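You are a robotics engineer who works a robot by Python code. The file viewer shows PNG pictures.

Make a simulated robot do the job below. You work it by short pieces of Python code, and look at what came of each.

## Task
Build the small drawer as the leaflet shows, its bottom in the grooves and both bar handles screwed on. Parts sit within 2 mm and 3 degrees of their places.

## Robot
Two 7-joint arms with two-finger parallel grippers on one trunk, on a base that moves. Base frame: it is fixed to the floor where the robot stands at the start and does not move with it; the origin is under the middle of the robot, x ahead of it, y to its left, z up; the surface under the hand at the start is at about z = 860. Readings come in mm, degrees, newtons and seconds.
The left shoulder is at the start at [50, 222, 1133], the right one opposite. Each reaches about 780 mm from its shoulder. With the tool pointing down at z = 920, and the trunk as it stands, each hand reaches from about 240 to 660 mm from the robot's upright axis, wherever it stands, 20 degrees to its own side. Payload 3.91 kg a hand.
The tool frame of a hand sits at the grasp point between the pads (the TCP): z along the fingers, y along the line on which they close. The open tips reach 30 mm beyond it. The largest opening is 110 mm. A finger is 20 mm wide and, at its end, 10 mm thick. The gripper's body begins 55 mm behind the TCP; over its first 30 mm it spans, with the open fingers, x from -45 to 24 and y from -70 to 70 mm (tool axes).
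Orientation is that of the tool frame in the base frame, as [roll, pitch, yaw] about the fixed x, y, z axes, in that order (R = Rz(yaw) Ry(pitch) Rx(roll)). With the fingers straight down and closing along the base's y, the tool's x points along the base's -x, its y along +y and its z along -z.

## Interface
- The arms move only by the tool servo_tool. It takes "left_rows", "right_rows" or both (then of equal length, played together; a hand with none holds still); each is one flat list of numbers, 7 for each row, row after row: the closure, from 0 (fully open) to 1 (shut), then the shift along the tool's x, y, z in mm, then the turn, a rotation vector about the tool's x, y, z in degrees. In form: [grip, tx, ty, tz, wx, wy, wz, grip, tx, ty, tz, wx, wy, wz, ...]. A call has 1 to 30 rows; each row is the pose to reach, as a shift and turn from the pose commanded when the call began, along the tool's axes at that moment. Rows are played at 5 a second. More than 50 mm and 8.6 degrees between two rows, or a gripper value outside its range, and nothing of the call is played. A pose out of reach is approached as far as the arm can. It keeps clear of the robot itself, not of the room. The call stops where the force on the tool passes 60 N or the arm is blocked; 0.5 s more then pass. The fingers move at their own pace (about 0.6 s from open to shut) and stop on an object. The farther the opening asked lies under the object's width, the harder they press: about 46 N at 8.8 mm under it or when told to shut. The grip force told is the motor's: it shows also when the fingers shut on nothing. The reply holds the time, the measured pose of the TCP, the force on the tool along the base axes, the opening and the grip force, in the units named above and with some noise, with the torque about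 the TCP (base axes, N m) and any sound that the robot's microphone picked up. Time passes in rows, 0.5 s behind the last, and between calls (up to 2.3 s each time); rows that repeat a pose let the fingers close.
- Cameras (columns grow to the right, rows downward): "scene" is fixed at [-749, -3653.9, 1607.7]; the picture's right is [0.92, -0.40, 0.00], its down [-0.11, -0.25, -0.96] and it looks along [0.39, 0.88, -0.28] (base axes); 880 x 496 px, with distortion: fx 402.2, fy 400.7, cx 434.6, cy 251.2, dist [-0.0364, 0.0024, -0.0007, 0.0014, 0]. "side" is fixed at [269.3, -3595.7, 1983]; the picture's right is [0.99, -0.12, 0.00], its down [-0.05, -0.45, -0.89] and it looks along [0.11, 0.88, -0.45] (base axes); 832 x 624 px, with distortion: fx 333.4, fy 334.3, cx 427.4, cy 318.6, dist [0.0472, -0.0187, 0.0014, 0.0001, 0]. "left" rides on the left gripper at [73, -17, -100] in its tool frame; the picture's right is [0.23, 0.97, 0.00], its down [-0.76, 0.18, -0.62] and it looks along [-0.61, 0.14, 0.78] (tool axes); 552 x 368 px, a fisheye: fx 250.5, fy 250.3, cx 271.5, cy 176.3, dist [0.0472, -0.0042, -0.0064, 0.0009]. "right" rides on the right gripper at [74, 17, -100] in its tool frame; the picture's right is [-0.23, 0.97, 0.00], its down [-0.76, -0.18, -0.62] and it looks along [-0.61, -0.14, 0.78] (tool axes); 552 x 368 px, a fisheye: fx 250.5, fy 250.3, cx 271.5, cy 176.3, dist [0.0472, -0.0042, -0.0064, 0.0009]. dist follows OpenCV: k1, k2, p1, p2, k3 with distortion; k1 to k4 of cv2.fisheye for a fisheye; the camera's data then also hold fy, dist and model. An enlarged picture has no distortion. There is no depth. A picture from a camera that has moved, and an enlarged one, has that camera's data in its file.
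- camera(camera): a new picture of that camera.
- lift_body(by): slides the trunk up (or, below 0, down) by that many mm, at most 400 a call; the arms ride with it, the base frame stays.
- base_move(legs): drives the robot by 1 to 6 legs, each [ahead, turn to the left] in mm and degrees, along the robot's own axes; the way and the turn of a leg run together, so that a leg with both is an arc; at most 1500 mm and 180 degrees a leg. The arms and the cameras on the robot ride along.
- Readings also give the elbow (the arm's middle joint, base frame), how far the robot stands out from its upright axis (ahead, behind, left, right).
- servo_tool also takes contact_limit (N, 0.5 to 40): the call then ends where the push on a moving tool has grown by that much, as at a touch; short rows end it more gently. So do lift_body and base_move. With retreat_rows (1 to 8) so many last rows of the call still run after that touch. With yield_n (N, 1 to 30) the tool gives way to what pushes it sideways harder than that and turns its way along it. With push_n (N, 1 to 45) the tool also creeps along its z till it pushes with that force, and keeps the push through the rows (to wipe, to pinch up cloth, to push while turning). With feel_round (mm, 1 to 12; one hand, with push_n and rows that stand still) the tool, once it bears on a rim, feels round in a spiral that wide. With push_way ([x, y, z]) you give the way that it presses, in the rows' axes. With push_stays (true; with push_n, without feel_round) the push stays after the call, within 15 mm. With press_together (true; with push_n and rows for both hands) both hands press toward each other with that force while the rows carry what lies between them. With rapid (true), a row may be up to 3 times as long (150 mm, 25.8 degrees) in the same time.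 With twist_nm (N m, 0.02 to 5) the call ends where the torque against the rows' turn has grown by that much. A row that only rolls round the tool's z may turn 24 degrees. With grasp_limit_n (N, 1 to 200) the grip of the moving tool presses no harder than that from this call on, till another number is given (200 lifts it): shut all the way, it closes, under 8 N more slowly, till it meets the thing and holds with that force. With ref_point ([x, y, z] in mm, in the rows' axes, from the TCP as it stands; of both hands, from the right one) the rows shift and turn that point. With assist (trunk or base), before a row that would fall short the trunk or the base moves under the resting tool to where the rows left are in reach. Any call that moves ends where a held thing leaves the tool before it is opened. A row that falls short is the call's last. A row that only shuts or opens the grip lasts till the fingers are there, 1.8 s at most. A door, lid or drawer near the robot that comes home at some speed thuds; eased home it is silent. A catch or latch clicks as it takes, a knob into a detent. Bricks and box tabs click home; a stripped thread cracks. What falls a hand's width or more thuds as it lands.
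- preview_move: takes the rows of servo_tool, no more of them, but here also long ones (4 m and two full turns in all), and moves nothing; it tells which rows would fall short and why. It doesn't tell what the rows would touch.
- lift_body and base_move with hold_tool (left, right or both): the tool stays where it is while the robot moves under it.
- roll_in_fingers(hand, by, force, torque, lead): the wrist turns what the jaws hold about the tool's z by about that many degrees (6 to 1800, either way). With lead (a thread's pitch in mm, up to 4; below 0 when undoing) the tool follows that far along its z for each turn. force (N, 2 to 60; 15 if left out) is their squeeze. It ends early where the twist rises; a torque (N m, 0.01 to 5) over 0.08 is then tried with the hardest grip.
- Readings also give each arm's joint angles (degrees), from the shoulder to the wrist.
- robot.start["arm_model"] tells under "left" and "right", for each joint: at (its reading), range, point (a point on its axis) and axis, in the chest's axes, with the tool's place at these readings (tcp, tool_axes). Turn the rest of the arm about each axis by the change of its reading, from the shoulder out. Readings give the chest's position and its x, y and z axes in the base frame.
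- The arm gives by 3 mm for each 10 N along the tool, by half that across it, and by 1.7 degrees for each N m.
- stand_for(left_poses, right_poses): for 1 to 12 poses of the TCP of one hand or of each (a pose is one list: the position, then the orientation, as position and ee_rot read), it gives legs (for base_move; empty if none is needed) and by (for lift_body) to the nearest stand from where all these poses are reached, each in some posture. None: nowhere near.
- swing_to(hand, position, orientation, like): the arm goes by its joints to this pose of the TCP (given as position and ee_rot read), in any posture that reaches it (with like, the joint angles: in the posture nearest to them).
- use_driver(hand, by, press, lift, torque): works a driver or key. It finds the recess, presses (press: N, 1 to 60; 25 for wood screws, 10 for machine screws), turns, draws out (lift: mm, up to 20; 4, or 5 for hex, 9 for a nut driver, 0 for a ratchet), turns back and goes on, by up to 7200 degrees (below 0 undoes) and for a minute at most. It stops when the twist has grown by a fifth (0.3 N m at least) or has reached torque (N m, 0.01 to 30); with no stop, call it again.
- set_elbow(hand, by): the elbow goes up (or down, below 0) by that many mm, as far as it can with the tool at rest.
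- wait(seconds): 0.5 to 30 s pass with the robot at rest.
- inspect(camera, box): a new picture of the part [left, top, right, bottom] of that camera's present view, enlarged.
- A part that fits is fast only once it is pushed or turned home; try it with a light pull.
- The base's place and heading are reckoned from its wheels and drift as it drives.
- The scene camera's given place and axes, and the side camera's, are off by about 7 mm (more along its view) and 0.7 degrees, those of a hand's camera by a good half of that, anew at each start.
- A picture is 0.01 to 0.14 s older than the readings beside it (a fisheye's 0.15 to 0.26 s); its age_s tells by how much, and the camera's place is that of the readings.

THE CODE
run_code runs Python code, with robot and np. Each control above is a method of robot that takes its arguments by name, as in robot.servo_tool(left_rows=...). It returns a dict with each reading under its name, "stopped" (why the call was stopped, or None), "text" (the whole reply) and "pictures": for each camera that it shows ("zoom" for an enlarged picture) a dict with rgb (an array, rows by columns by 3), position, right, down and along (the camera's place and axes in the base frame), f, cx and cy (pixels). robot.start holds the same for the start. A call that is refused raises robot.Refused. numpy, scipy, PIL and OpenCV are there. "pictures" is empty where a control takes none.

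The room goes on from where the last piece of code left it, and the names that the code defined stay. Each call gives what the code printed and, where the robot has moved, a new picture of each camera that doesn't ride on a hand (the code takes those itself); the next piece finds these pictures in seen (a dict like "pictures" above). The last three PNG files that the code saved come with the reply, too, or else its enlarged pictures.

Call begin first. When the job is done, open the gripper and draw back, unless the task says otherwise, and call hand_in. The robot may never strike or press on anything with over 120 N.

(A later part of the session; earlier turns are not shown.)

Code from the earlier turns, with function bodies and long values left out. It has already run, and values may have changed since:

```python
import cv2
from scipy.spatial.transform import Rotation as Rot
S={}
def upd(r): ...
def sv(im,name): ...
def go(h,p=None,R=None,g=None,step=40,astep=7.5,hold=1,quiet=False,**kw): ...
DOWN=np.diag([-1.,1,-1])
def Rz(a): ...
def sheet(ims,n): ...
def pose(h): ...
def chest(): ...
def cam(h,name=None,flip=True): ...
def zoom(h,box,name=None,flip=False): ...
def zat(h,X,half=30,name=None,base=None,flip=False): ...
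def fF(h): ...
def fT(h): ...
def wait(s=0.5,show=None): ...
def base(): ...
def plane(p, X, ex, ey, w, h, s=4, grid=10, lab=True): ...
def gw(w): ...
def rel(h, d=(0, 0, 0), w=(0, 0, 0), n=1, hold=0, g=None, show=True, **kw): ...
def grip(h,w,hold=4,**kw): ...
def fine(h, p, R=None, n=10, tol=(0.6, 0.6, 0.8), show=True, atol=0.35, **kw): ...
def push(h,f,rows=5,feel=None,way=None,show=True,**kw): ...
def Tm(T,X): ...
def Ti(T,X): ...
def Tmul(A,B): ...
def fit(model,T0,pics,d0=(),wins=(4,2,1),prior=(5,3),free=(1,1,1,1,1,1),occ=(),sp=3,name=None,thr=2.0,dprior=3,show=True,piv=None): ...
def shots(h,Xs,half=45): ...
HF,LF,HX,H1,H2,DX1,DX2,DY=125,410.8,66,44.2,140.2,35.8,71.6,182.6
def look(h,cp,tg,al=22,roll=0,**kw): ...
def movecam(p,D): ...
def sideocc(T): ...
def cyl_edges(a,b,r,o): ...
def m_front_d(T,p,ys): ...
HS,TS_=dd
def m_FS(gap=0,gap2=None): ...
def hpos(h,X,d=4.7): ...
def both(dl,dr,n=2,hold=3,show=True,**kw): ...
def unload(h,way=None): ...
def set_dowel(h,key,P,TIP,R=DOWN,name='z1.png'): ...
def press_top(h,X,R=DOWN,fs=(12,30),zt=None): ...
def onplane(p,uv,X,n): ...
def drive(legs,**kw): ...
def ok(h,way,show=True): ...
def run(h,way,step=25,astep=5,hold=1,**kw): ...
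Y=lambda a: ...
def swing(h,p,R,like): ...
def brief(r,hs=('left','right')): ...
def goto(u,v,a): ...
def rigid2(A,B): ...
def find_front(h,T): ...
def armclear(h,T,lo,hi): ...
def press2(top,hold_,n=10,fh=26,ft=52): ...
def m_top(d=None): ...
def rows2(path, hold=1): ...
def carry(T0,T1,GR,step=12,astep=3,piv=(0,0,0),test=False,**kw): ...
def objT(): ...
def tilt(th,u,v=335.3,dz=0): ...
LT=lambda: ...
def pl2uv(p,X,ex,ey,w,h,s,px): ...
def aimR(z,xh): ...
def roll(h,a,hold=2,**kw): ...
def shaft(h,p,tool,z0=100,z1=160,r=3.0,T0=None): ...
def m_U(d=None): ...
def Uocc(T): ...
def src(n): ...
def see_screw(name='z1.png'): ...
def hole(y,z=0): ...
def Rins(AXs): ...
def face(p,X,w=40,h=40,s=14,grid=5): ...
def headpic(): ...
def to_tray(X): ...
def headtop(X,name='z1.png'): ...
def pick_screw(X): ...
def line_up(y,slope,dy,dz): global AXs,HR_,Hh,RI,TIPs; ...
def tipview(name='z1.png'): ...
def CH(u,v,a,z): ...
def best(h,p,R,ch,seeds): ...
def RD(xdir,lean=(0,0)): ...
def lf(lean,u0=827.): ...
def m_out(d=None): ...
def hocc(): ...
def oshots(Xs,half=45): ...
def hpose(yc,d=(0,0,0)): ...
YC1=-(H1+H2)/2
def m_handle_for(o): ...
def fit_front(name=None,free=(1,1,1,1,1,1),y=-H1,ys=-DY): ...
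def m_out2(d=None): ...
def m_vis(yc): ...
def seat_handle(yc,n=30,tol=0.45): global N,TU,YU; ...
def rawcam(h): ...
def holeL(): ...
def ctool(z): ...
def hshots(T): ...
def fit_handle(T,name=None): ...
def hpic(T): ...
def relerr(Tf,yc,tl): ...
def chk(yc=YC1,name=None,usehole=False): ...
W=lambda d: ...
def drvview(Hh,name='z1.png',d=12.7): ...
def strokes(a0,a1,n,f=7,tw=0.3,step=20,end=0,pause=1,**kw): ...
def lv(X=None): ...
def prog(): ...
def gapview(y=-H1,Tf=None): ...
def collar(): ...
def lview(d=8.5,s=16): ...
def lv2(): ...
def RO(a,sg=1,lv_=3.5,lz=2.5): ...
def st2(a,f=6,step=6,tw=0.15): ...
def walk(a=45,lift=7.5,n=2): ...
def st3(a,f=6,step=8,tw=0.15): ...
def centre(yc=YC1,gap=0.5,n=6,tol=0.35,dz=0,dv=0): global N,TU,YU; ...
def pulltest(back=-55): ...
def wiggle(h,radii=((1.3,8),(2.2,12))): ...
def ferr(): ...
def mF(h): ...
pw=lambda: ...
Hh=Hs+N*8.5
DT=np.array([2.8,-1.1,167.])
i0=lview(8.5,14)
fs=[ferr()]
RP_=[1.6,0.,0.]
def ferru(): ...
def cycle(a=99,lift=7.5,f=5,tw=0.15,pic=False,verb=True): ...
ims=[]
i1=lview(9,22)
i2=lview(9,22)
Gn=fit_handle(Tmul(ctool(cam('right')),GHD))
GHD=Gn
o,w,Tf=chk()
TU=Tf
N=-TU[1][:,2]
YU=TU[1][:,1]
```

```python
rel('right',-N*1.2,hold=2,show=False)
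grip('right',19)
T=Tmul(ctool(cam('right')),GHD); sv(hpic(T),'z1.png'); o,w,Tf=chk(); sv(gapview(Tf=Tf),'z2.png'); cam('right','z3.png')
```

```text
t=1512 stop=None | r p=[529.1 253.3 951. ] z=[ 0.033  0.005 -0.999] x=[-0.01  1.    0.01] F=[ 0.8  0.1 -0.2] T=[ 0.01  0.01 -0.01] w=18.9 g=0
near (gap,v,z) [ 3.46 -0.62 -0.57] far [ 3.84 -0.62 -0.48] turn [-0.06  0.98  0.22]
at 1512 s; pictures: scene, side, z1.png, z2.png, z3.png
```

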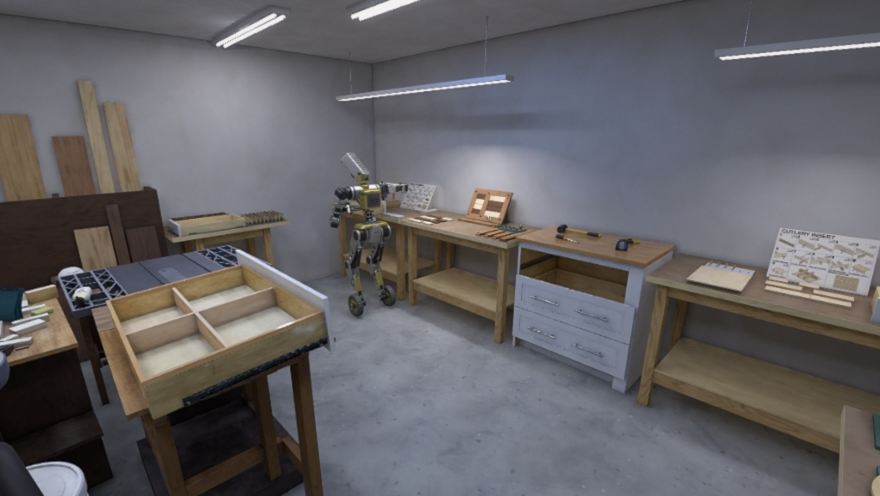

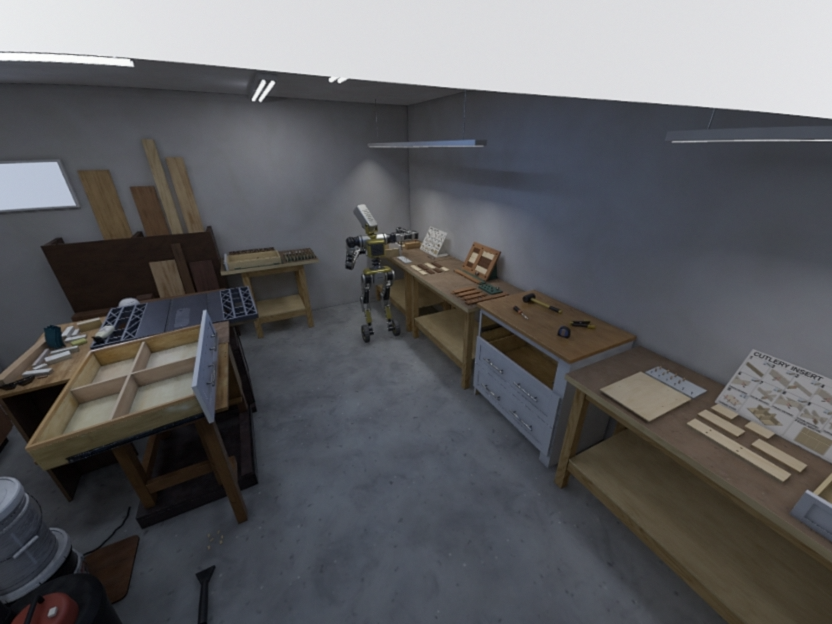

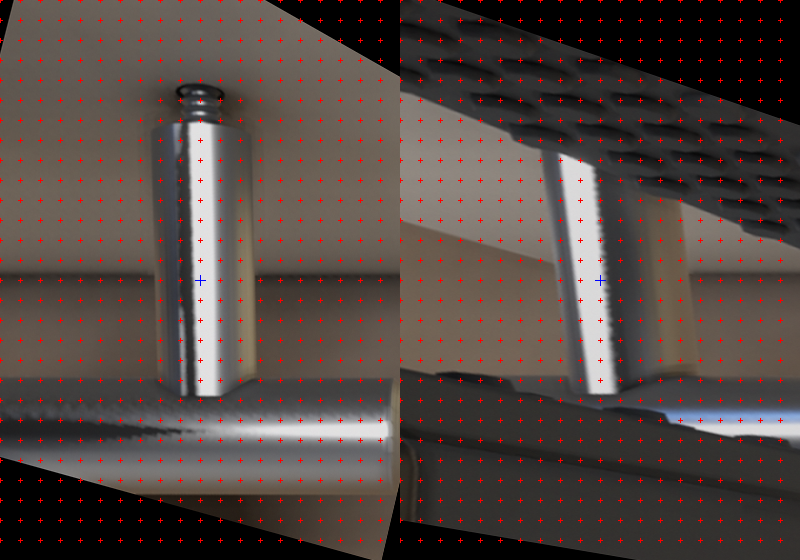

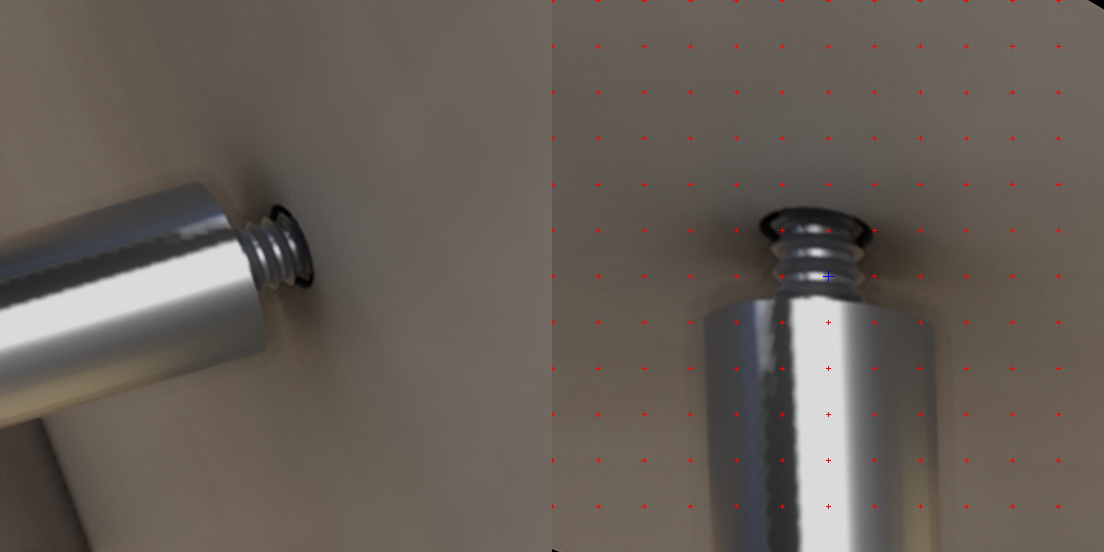

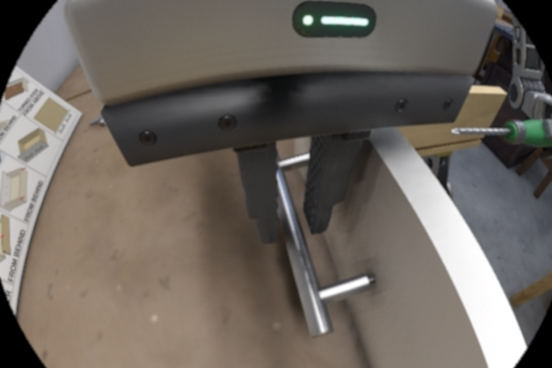

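```python
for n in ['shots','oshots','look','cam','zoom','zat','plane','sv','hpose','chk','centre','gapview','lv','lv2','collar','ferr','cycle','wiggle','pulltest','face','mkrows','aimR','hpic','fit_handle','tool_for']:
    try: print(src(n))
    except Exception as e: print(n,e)
print(TU,N,YU,Hh,DT,RP_,GHD,YC1)
a=cam('left'); b=cam('right')
sv(np.hstack([a['rgb'],b['rgb']]),'a.png')
zoom('side',[340,215,420,285],'b.png')
r=wait(0.5); 
print(S['left_joint angles'],S['right_joint angles'],chest(),base())
```

```text
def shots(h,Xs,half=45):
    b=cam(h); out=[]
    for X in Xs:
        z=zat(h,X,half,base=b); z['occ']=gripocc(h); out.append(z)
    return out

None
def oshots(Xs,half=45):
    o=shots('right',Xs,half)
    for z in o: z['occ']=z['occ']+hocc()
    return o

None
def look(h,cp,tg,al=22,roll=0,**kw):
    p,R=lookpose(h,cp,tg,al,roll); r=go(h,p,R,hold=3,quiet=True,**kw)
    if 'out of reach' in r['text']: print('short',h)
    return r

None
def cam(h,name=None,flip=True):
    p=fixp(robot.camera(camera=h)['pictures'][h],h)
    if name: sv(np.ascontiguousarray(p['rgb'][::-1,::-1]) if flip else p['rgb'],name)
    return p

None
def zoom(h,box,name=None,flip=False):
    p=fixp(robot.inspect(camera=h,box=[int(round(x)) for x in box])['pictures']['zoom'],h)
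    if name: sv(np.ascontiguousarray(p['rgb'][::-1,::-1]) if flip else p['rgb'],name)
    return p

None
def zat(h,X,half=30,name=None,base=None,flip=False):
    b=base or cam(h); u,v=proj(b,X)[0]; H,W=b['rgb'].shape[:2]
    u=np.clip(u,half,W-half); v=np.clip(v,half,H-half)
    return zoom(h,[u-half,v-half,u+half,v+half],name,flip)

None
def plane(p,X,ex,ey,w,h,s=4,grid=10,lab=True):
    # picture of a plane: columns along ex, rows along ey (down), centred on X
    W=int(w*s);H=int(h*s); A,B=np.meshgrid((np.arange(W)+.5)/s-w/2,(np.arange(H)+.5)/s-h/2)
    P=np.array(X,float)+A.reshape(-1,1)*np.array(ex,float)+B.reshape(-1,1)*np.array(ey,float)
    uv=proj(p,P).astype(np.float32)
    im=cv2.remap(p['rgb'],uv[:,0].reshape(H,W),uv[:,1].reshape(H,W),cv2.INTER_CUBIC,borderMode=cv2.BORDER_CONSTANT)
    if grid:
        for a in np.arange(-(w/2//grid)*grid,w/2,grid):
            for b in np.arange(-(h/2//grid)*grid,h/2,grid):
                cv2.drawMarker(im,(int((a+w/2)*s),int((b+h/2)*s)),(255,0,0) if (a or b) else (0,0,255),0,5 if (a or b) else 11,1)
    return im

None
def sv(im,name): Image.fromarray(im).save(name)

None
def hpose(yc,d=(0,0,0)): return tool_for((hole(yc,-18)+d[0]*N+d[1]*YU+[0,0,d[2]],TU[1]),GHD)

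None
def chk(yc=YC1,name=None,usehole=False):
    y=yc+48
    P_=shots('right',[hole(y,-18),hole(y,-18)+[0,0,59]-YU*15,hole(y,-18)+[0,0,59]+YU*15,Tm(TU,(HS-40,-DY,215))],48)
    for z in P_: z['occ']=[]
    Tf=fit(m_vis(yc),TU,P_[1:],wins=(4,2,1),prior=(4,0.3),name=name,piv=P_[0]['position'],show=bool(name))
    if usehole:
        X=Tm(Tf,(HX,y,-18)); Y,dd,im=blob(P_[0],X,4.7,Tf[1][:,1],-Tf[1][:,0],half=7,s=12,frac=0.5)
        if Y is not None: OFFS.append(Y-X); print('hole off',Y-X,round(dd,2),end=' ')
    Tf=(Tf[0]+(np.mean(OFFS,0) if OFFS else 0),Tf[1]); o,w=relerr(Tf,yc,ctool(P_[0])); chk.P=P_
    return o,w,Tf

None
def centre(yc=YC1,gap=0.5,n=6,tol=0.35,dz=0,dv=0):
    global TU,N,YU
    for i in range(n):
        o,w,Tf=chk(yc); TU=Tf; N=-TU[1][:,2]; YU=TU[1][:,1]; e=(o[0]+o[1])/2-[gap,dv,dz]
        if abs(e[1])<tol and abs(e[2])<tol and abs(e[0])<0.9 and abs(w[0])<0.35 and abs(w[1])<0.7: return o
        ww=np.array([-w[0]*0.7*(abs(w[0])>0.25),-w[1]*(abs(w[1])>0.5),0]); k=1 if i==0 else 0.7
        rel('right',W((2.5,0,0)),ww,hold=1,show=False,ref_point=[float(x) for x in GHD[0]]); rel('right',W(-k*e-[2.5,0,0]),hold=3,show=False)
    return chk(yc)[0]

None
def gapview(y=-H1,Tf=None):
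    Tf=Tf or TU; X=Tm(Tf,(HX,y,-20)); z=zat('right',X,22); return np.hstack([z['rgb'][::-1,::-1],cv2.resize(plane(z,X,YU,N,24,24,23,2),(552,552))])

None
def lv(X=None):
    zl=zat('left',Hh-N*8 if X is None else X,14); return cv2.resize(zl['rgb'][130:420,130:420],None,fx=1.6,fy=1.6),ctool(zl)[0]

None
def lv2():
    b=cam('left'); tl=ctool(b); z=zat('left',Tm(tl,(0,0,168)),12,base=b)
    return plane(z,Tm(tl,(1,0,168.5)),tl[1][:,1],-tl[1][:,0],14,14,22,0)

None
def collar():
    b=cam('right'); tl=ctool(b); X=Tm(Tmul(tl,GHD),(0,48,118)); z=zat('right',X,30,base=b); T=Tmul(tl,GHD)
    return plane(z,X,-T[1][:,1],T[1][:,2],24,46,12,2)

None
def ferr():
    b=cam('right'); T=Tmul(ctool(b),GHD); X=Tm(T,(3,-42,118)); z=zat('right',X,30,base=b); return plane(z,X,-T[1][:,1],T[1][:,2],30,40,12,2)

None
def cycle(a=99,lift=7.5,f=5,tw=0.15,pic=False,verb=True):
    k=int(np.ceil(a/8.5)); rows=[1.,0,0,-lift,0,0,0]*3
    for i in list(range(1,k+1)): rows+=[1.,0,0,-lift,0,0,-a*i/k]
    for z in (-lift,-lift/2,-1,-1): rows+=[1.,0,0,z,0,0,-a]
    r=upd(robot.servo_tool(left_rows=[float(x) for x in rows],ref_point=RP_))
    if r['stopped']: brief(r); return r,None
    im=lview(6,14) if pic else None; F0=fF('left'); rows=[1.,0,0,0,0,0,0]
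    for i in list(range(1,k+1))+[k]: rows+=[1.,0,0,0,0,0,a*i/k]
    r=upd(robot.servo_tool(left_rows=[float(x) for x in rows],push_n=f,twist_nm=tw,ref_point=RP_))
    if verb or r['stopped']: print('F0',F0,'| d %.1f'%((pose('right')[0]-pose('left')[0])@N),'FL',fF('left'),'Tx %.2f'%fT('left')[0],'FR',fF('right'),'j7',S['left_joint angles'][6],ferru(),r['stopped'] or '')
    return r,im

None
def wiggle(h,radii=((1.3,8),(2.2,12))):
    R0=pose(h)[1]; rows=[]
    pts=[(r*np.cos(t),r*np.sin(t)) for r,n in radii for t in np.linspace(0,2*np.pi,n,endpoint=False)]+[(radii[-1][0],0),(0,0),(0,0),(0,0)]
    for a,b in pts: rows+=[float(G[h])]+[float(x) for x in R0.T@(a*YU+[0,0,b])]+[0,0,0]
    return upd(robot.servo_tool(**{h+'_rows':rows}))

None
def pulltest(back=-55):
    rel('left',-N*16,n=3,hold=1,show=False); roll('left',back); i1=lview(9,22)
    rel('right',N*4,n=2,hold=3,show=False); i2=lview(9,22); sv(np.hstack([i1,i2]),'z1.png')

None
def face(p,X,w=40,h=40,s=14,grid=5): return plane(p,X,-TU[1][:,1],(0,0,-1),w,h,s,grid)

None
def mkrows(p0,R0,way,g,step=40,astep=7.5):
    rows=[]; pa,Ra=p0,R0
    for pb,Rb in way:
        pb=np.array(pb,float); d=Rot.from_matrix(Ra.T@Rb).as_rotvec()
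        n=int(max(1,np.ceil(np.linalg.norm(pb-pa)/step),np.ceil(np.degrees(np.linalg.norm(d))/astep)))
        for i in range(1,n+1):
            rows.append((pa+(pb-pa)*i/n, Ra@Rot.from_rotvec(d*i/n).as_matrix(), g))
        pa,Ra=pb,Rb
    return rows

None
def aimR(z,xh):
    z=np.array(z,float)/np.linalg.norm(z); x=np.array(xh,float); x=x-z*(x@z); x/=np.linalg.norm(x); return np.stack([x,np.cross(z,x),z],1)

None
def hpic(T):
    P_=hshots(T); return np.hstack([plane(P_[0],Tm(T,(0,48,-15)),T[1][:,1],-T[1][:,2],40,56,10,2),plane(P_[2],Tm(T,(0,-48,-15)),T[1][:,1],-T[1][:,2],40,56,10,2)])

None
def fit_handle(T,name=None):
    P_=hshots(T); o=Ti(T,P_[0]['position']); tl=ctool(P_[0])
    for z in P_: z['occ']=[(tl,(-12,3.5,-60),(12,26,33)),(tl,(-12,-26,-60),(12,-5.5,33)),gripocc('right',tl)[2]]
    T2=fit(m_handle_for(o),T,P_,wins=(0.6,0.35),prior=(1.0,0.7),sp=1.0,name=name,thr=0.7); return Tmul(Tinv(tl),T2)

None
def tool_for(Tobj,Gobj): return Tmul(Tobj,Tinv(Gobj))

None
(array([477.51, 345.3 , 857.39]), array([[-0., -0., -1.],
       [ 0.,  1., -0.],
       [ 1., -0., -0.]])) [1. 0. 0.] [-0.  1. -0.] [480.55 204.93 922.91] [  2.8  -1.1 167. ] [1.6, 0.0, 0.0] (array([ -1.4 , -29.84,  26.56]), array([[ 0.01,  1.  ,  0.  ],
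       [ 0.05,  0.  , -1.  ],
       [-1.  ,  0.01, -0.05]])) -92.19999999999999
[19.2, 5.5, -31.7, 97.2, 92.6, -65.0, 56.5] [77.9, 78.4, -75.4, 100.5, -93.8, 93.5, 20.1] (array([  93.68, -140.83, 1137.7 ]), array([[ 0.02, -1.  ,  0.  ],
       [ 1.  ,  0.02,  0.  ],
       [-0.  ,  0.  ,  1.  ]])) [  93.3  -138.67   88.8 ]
at 1513 s; pictures: scene, side, a.png, b.png
```

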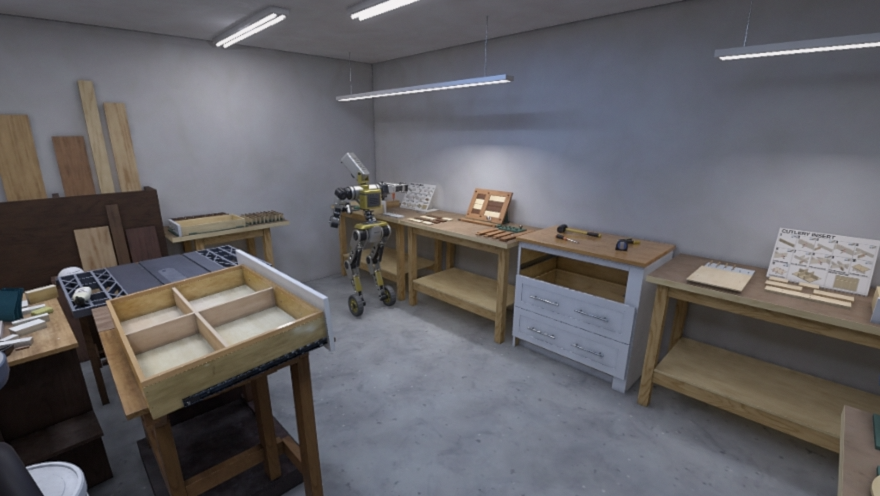

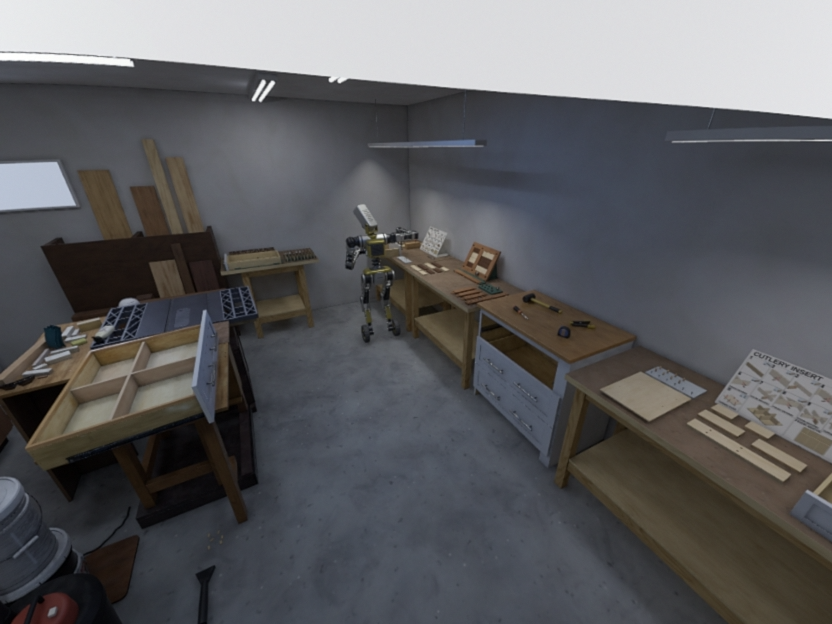

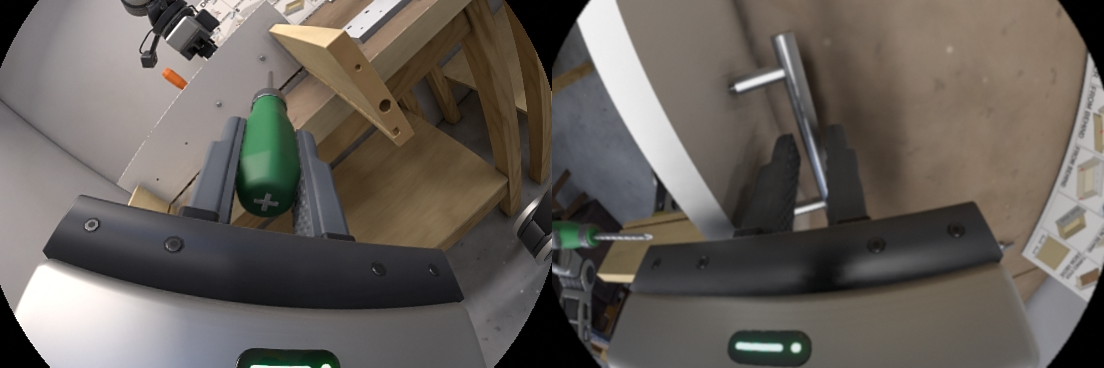

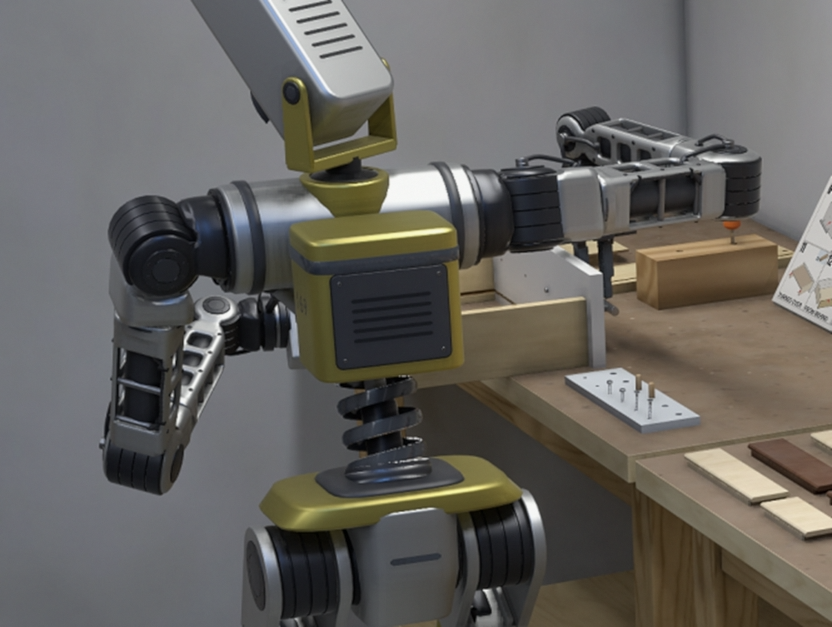

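```python
r=rel('right',(1.5,0,30),n=3,hold=1,contact_limit=6)
r=rel('right',(0,0,52),n=3,hold=1)
RH=Rz(-90)@DOWN
print(RH)
X=Tm(TU,(HF,YC1,-9))
print(X)
ok('right',[(X+[0,0,50],RH),(X+[0,0,-40],RH)])
r=go('right',X+[0,0,50],RH,g=gw(34),hold=3)
b=cam('right','a.png')
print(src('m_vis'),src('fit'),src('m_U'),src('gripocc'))
```

```text
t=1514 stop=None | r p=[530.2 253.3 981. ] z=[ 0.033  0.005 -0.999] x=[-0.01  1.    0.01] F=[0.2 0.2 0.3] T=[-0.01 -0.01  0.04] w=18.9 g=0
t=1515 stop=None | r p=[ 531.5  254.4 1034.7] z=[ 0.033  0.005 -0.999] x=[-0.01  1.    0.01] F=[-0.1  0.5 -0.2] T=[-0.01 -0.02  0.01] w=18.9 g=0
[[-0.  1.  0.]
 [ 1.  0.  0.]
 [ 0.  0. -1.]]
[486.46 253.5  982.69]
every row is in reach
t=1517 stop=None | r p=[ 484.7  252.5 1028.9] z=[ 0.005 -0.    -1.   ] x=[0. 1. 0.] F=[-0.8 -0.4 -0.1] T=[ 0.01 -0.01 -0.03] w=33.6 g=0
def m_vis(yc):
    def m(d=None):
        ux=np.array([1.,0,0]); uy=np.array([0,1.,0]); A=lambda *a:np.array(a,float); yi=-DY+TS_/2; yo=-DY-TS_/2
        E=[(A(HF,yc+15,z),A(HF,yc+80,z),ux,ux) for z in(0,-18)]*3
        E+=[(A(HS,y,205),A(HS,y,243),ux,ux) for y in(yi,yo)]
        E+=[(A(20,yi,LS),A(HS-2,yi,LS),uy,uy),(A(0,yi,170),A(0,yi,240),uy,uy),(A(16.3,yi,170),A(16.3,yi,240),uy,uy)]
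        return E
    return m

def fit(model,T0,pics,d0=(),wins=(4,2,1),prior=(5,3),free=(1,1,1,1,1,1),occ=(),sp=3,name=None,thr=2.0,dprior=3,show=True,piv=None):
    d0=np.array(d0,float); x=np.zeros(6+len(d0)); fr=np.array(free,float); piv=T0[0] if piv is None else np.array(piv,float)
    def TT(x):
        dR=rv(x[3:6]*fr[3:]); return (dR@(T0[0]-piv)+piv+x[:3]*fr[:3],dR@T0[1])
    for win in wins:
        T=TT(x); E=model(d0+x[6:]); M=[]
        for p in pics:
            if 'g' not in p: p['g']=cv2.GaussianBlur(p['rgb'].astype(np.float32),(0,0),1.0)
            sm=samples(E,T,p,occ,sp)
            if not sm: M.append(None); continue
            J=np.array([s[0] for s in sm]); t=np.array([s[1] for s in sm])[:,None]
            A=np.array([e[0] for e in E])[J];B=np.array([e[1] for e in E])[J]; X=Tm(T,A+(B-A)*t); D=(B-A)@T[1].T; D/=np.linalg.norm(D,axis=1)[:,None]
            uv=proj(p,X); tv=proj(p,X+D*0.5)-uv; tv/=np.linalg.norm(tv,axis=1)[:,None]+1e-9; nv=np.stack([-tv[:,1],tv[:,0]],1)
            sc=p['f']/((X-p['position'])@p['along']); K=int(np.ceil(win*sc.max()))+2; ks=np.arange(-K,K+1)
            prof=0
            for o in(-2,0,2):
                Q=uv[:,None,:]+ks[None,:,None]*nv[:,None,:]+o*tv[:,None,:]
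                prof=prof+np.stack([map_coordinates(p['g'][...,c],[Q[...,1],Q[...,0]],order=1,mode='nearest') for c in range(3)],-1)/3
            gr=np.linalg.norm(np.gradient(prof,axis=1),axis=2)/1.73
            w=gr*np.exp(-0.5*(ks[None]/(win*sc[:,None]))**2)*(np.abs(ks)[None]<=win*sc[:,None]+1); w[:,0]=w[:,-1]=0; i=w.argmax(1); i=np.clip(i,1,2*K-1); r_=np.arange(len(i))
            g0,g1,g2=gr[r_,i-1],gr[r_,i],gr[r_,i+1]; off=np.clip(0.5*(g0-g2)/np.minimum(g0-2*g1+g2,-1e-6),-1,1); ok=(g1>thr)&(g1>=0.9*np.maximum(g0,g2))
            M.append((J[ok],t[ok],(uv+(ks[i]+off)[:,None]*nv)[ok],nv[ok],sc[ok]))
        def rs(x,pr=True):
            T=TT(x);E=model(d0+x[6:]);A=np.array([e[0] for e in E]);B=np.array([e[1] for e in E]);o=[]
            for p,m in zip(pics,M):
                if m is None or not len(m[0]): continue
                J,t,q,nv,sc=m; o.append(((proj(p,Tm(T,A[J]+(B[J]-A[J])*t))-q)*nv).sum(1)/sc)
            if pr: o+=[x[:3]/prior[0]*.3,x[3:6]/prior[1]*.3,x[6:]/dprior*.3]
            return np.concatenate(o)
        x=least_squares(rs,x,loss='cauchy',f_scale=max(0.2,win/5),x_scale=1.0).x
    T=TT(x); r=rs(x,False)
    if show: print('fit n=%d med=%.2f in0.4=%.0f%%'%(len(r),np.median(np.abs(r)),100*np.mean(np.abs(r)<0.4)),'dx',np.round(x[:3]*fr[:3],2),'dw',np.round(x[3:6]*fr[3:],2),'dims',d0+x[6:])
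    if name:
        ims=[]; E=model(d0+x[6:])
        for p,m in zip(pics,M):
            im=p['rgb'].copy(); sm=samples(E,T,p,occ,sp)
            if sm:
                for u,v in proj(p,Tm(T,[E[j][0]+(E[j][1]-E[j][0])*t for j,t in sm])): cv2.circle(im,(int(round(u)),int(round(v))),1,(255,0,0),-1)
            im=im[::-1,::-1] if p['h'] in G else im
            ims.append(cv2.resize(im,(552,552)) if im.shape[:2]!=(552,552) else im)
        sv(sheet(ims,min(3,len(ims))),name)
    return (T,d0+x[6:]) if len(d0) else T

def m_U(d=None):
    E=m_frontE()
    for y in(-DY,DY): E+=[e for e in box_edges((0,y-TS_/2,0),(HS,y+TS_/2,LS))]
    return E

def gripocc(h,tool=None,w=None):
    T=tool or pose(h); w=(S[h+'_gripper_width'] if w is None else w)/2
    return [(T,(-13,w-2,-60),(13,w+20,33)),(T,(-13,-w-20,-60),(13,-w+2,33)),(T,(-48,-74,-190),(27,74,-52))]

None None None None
at 1517 s; pictures: scene, side, a.png
```

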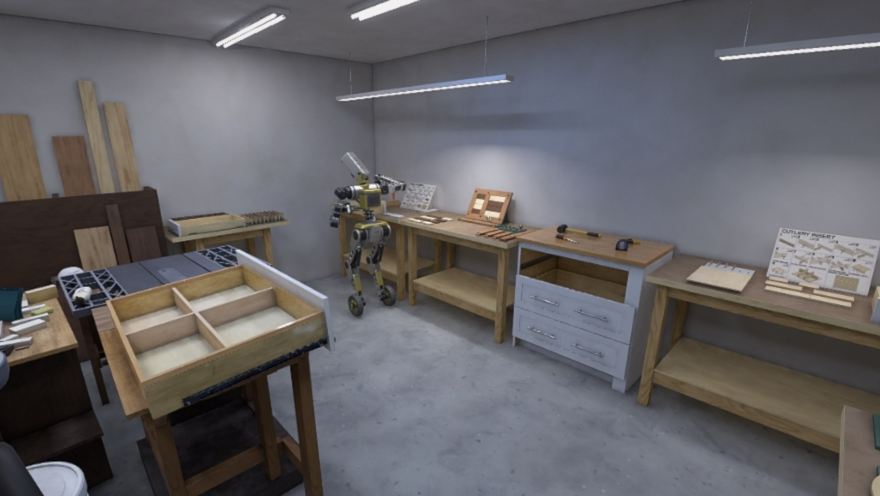

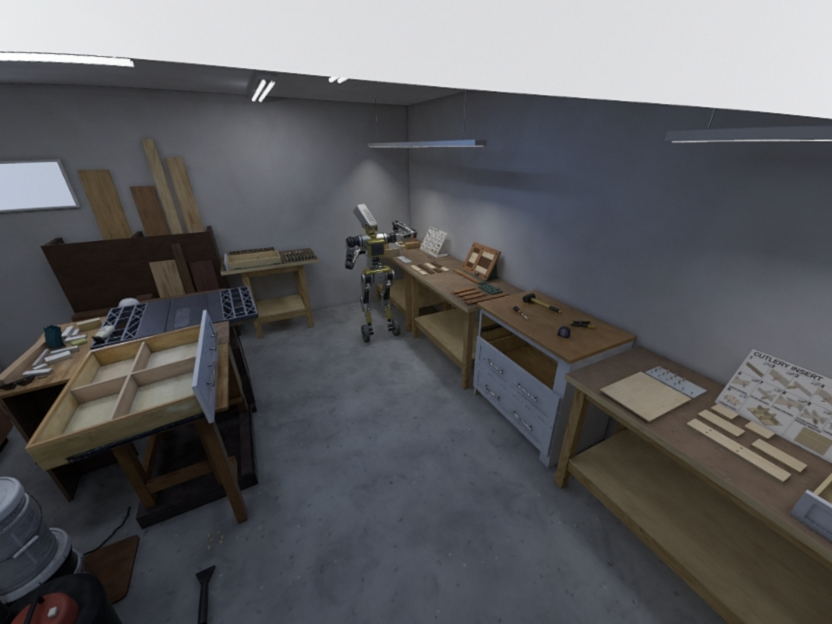

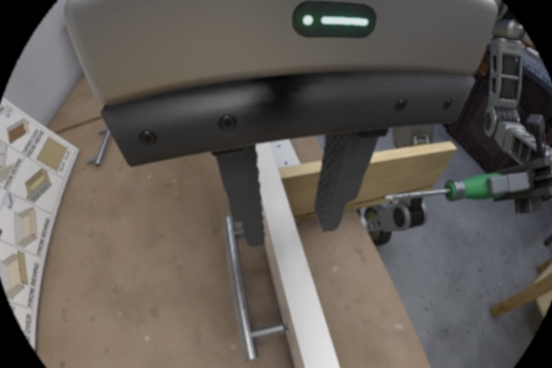

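```python
X=Tm(TU,(HF,YC1,-9))
P_=shots('right',[X+YU*40,X-YU*10,Tm(TU,(HS,-DY,130))],50)
Tf=fit(m_U,TU,P_,wins=(3,1.5,1),prior=(4,0.5),name='a.png',piv=X)
tl=ctool(P_[0]); print(Ti(Tf,tl[0]),np.round(Tf[1].T@tl[1],3)); print(Tf)
```

```text
fit n=207 med=0.03 in0.4=91% dx [0.31 1.11 1.32] dw [-0.46 -0.22  0.12] dims []
[172.33 -93.14  -5.63] [[ 0.01  0.   -1.  ]
 [ 1.   -0.01  0.01]
 [-0.01 -1.   -0.  ]]
(array([478.1 , 345.38, 857.93]), array([[-0.01, -0.  , -1.  ],
       [ 0.01,  1.  , -0.  ],
       [ 1.  , -0.01, -0.01]]))
at 1517 s; pictures: a.png
```

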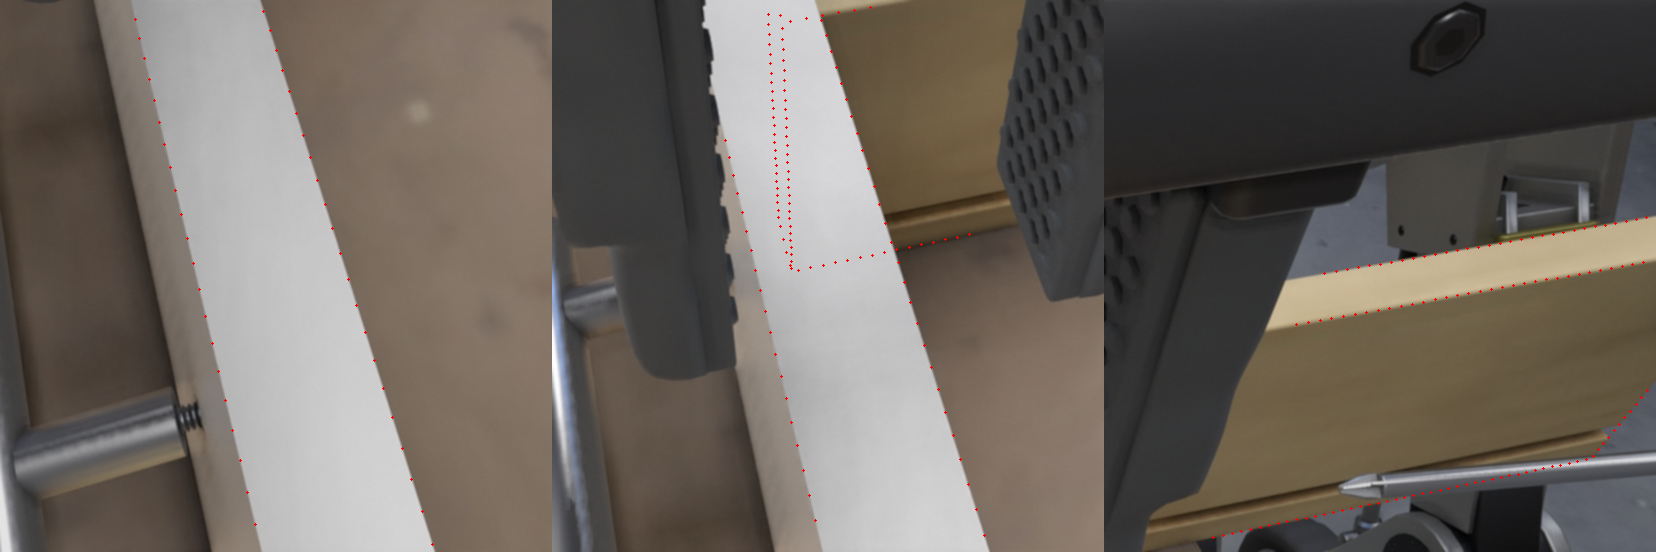

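```python
X=Tm(TU,(HF,YC1,-9))
r=go('right',X+[0.6,0,28],RH,g=gw(28),hold=3,step=15)
r=go('right',X+[0.6,0,-39],RH,hold=3,step=15,contact_limit=5)
r=fine('right',X+[0.3,0,-39],RH,tol=(0.6,1.5,1.5))
b=cam('right','a.png')
z=zat('right',Tm(TU,(HF,YC1+25,-9)),50,base=b); tl=ctool(z)
sv(plane(z,Tm(tl,(25,0,-39)),tl[1][:,1],tl[1][:,0],44,30,14,2),'b.png')
```

```text
t=1518 stop=None | r p=[ 486.   255.  1014.5] z=[ 0.002  0.003 -1.   ] x=[0. 1. 0.] F=[-0.  -0.1 -0.8] T=[ 0.02 -0.01  0.03] w=27.7 g=0
t=1521 stop=None | r p=[488.6 251.7 942.8] z=[-0.005 -0.003 -1.   ] x=[ 0.  1. -0.] F=[ 0.6 -0.4 -0.3] T=[ 0.02  0.03 -0.01] w=27.7 g=0
tries 8 t=1528 stop=None | r p=[487.2 253.7 943.2] z=[ 0.002  0.003 -1.   ] x=[0. 1. 0.] F=[-0.4 -0.4 -0.8] T=[0.   0.01 0.05] w=27.7 g=0
at 1528 s; pictures: scene, side, a.png, b.png
```

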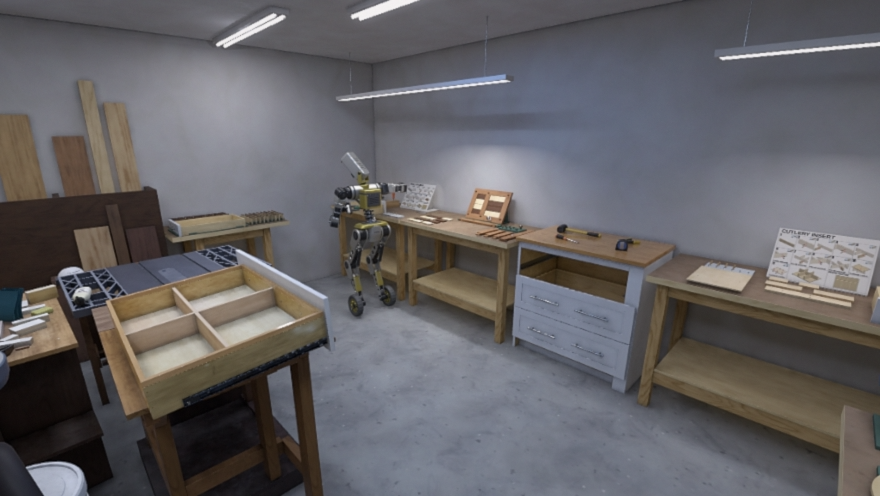

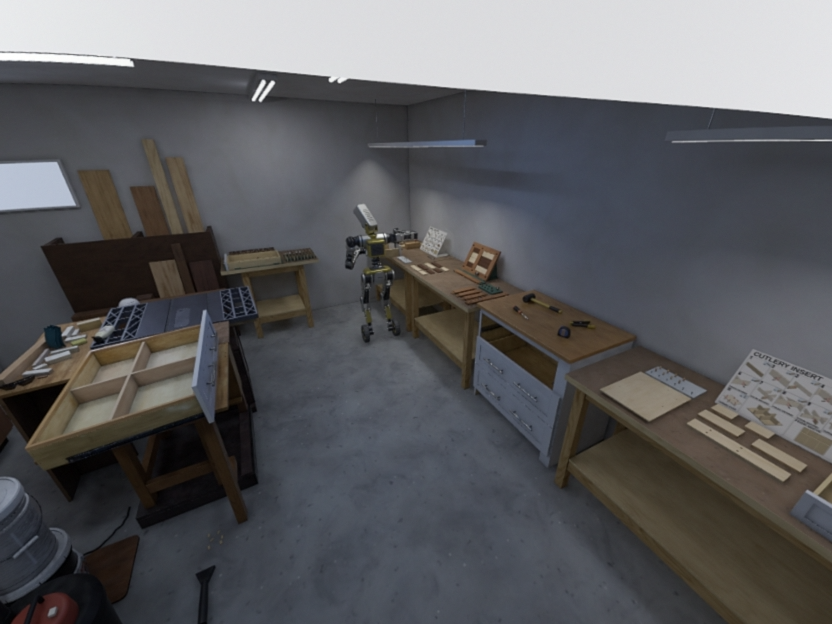

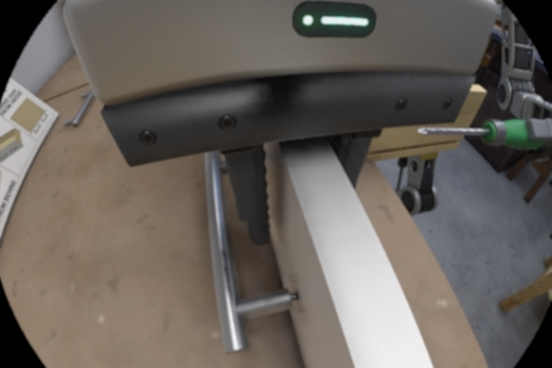

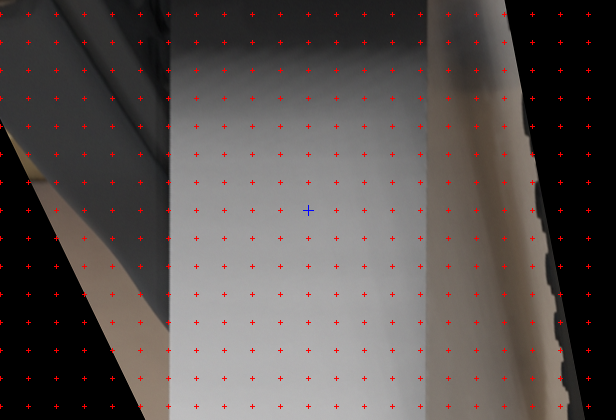

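```python
r=grip('right',19,hold=2); r=grip('right',0,hold=4,grasp_limit_n=200)
Hh=hole(-H2); print(Hh)
R=RO(0,1,8,3)
tip=lambda P,R: P-R@DT
p=tip(Hh-N*18,R); print(p)
ok('left',[(tip(Hh-N*60,R),R),(p,R),(tip(Hh,R),R)])
r=go('left',tip(Hh-N*60,R),R,step=25,hold=1)
r=go('left',p,R,step=15,hold=3,contact_limit=4)
zl=zat('left',Hh-N*8,20); tl=ctool(zl); print(Tm(tl,DT)-Hh)
sv(np.hstack([zl['rgb'],plane(zl,Hh-N*3,-YU,(0,0,-1),23,23,24,2)]),'a.png')
sv(gapview(),'b.png')
```

```text
t=1529 stop=None | r p=[486.9 253.3 943.1] z=[ 0.002  0.003 -1.   ] x=[0. 1. 0.] F=[0.5 0.1 0.5] T=[ 0.01 -0.   -0.02] w=18.8 g=0
t=1530 stop=None | r p=[487.  253.3 943.2] z=[-0.     0.003 -1.   ] x=[-0.01  1.    0.  ] F=[-0.1  0.4  1. ] T=[ 0.15 -0.08  0.18] w=18.0 g=46
[477.66 205.3  923.82]
[294.77 230.93 930.94]
every row is in reach
t=1531 stop=None | l p=[253.9 232.3 929.5] z=[ 0.99  -0.132 -0.058] x=[-0.13 -0.99  0.01] F=[-0.6  0.4 -1.7] T=[0.03 0.05 0.01] w=26.4 g=46
t=1534 stop=None | l p=[293.  229.7 932.4] z=[ 0.99  -0.135 -0.049] x=[-0.13 -0.99  0.02] F=[-0.1 -0.6 -1.8] T=[0.   0.04 0.04] w=26.4 g=46
[-20.41  -2.17  -1.79]
at 1534 s; pictures: scene, side, a.png, b.png
```

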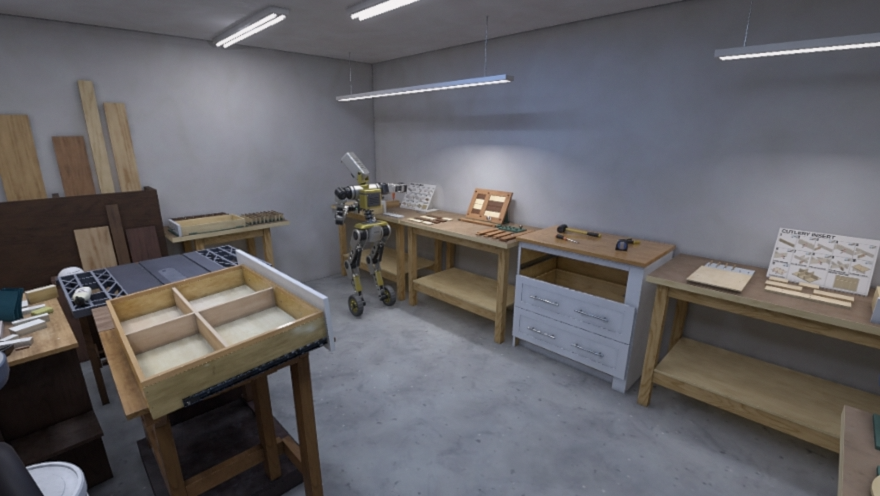

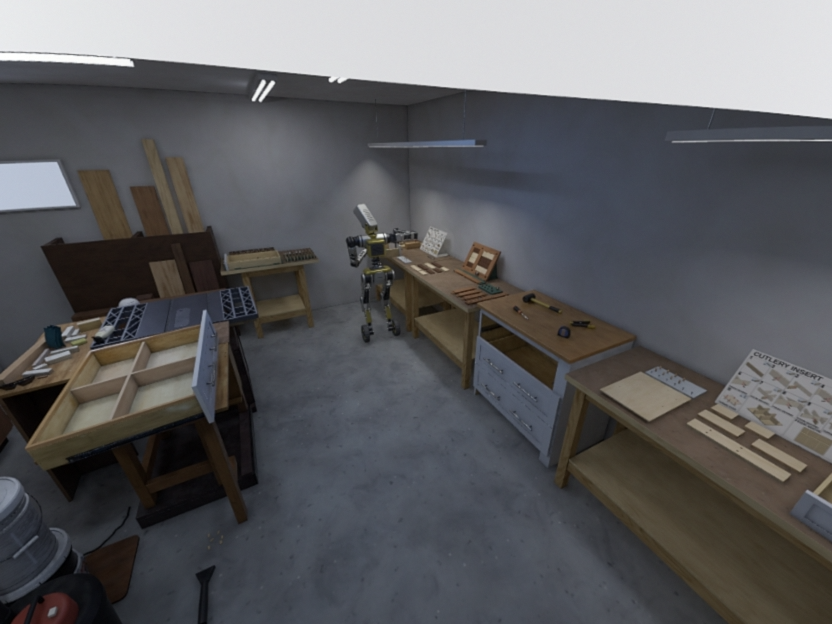

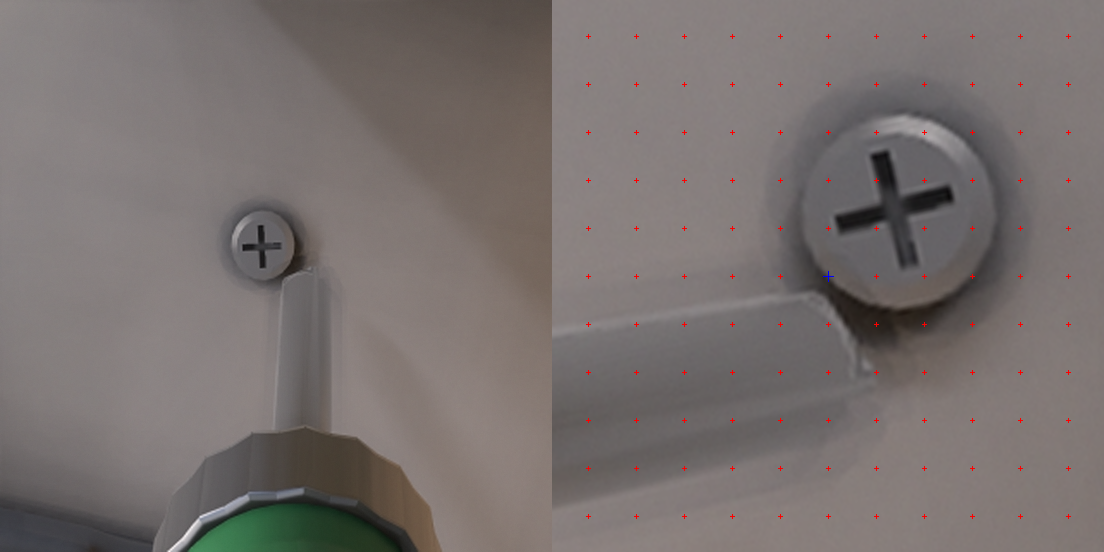

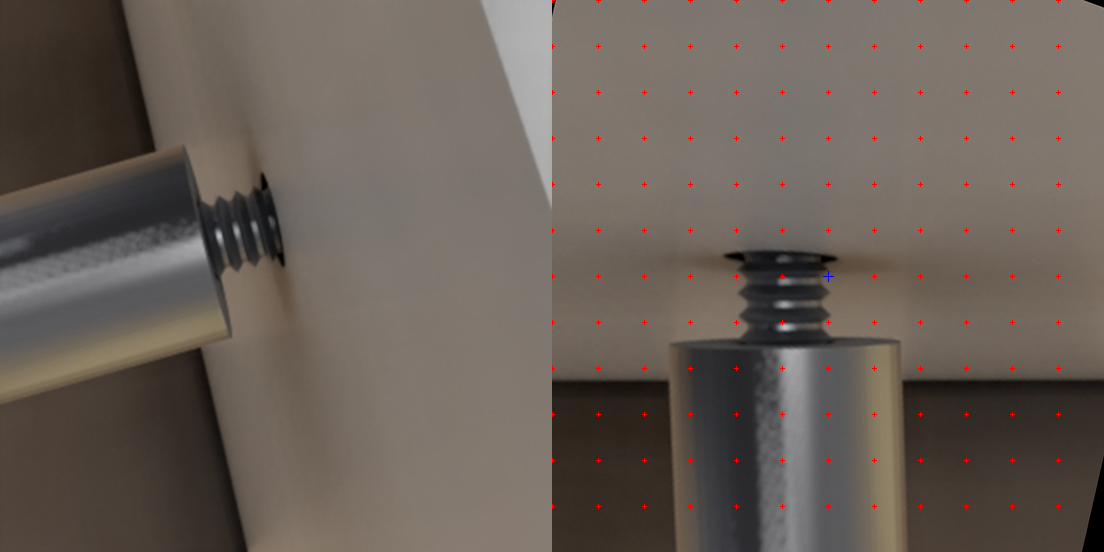

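```python
def cross(Hh,d=3.5,half=16,s=16,w=22):
    zl=zat('left',Hh-N*d,half); tl=ctool(zl); X0=Hh-N*d
    im=plane(zl,X0,-YU,(0,0,-1),w,w,s,0); g=cv2.GaussianBlur(im.astype(np.float32).mean(2),(0,0),1.5)
    k=int(3.0*s); yy,xx=np.mgrid[-k:k+1,-k:k+1]/s; best=None
    for a in np.arange(0,90,5):
        c,sn=np.cos(np.radians(a)),np.sin(np.radians(a)); p_,q_=np.abs(xx*c+yy*sn),np.abs(-xx*sn+yy*c)
        t=-(((p_<0.4)&(q_<2.45))|((q_<0.4)&(p_<2.45))).astype(np.float32)
        m=cv2.matchTemplate(g,t,cv2.TM_CCOEFF_NORMED); _,v,_,loc=cv2.minMaxLoc(m)
        if best is None or v>best[0]: best=(v,a,loc[0]+k+.5,loc[1]+k+.5)
    v,a,cx,cy=best; X=X0-YU*(cx/s-w/2)-np.array([0,0,cy/s-w/2]); cv2.drawMarker(im,(int(cx),int(cy)),(255,0,0),0,15,1)
    e=X-Tm(tl,DT); e=np.array([e@N,e@YU,e[2]]); print('cross q=%.2f ang %d  head-tip'%(v,a),np.round(e,2)); cross.im=im; cross.X=X; cross.q=v
    return e
def aimtip(Hh,dist=13,n=4,tol=0.4,d=3.5):
    for i in range(n):
        e=cross(Hh,d)
        if cross.q<0.55: print('no cross'); return None
        if abs(e[1])<tol and abs(e[2])<tol and abs(e[0]-dist)<3: return e
        rel('left',W((-2.5,0,0)),hold=1,show=False); rel('left',W((2.5+e[0]-dist,e[1],e[2])),n=2,hold=3,show=False)
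    return cross(Hh,d)
e=aimtip(Hh); sv(cross.im,'a.png'); print(e)
```

```text
cross q=0.88 ang 75  head-tip [16.92 -0.73  4.64]
cross q=0.71 ang 75  head-tip [11.04  0.02  1.01]
cross q=0.77 ang 75  head-tip [15.01 -0.44 -0.37]
cross q=0.60 ang 75  head-tip [12.34 -0.15 -1.21]
cross q=0.66 ang 70  head-tip [14.22  0.47  0.44]
[14.22  0.47  0.44]
at 1541 s; pictures: scene, side, a.png
```

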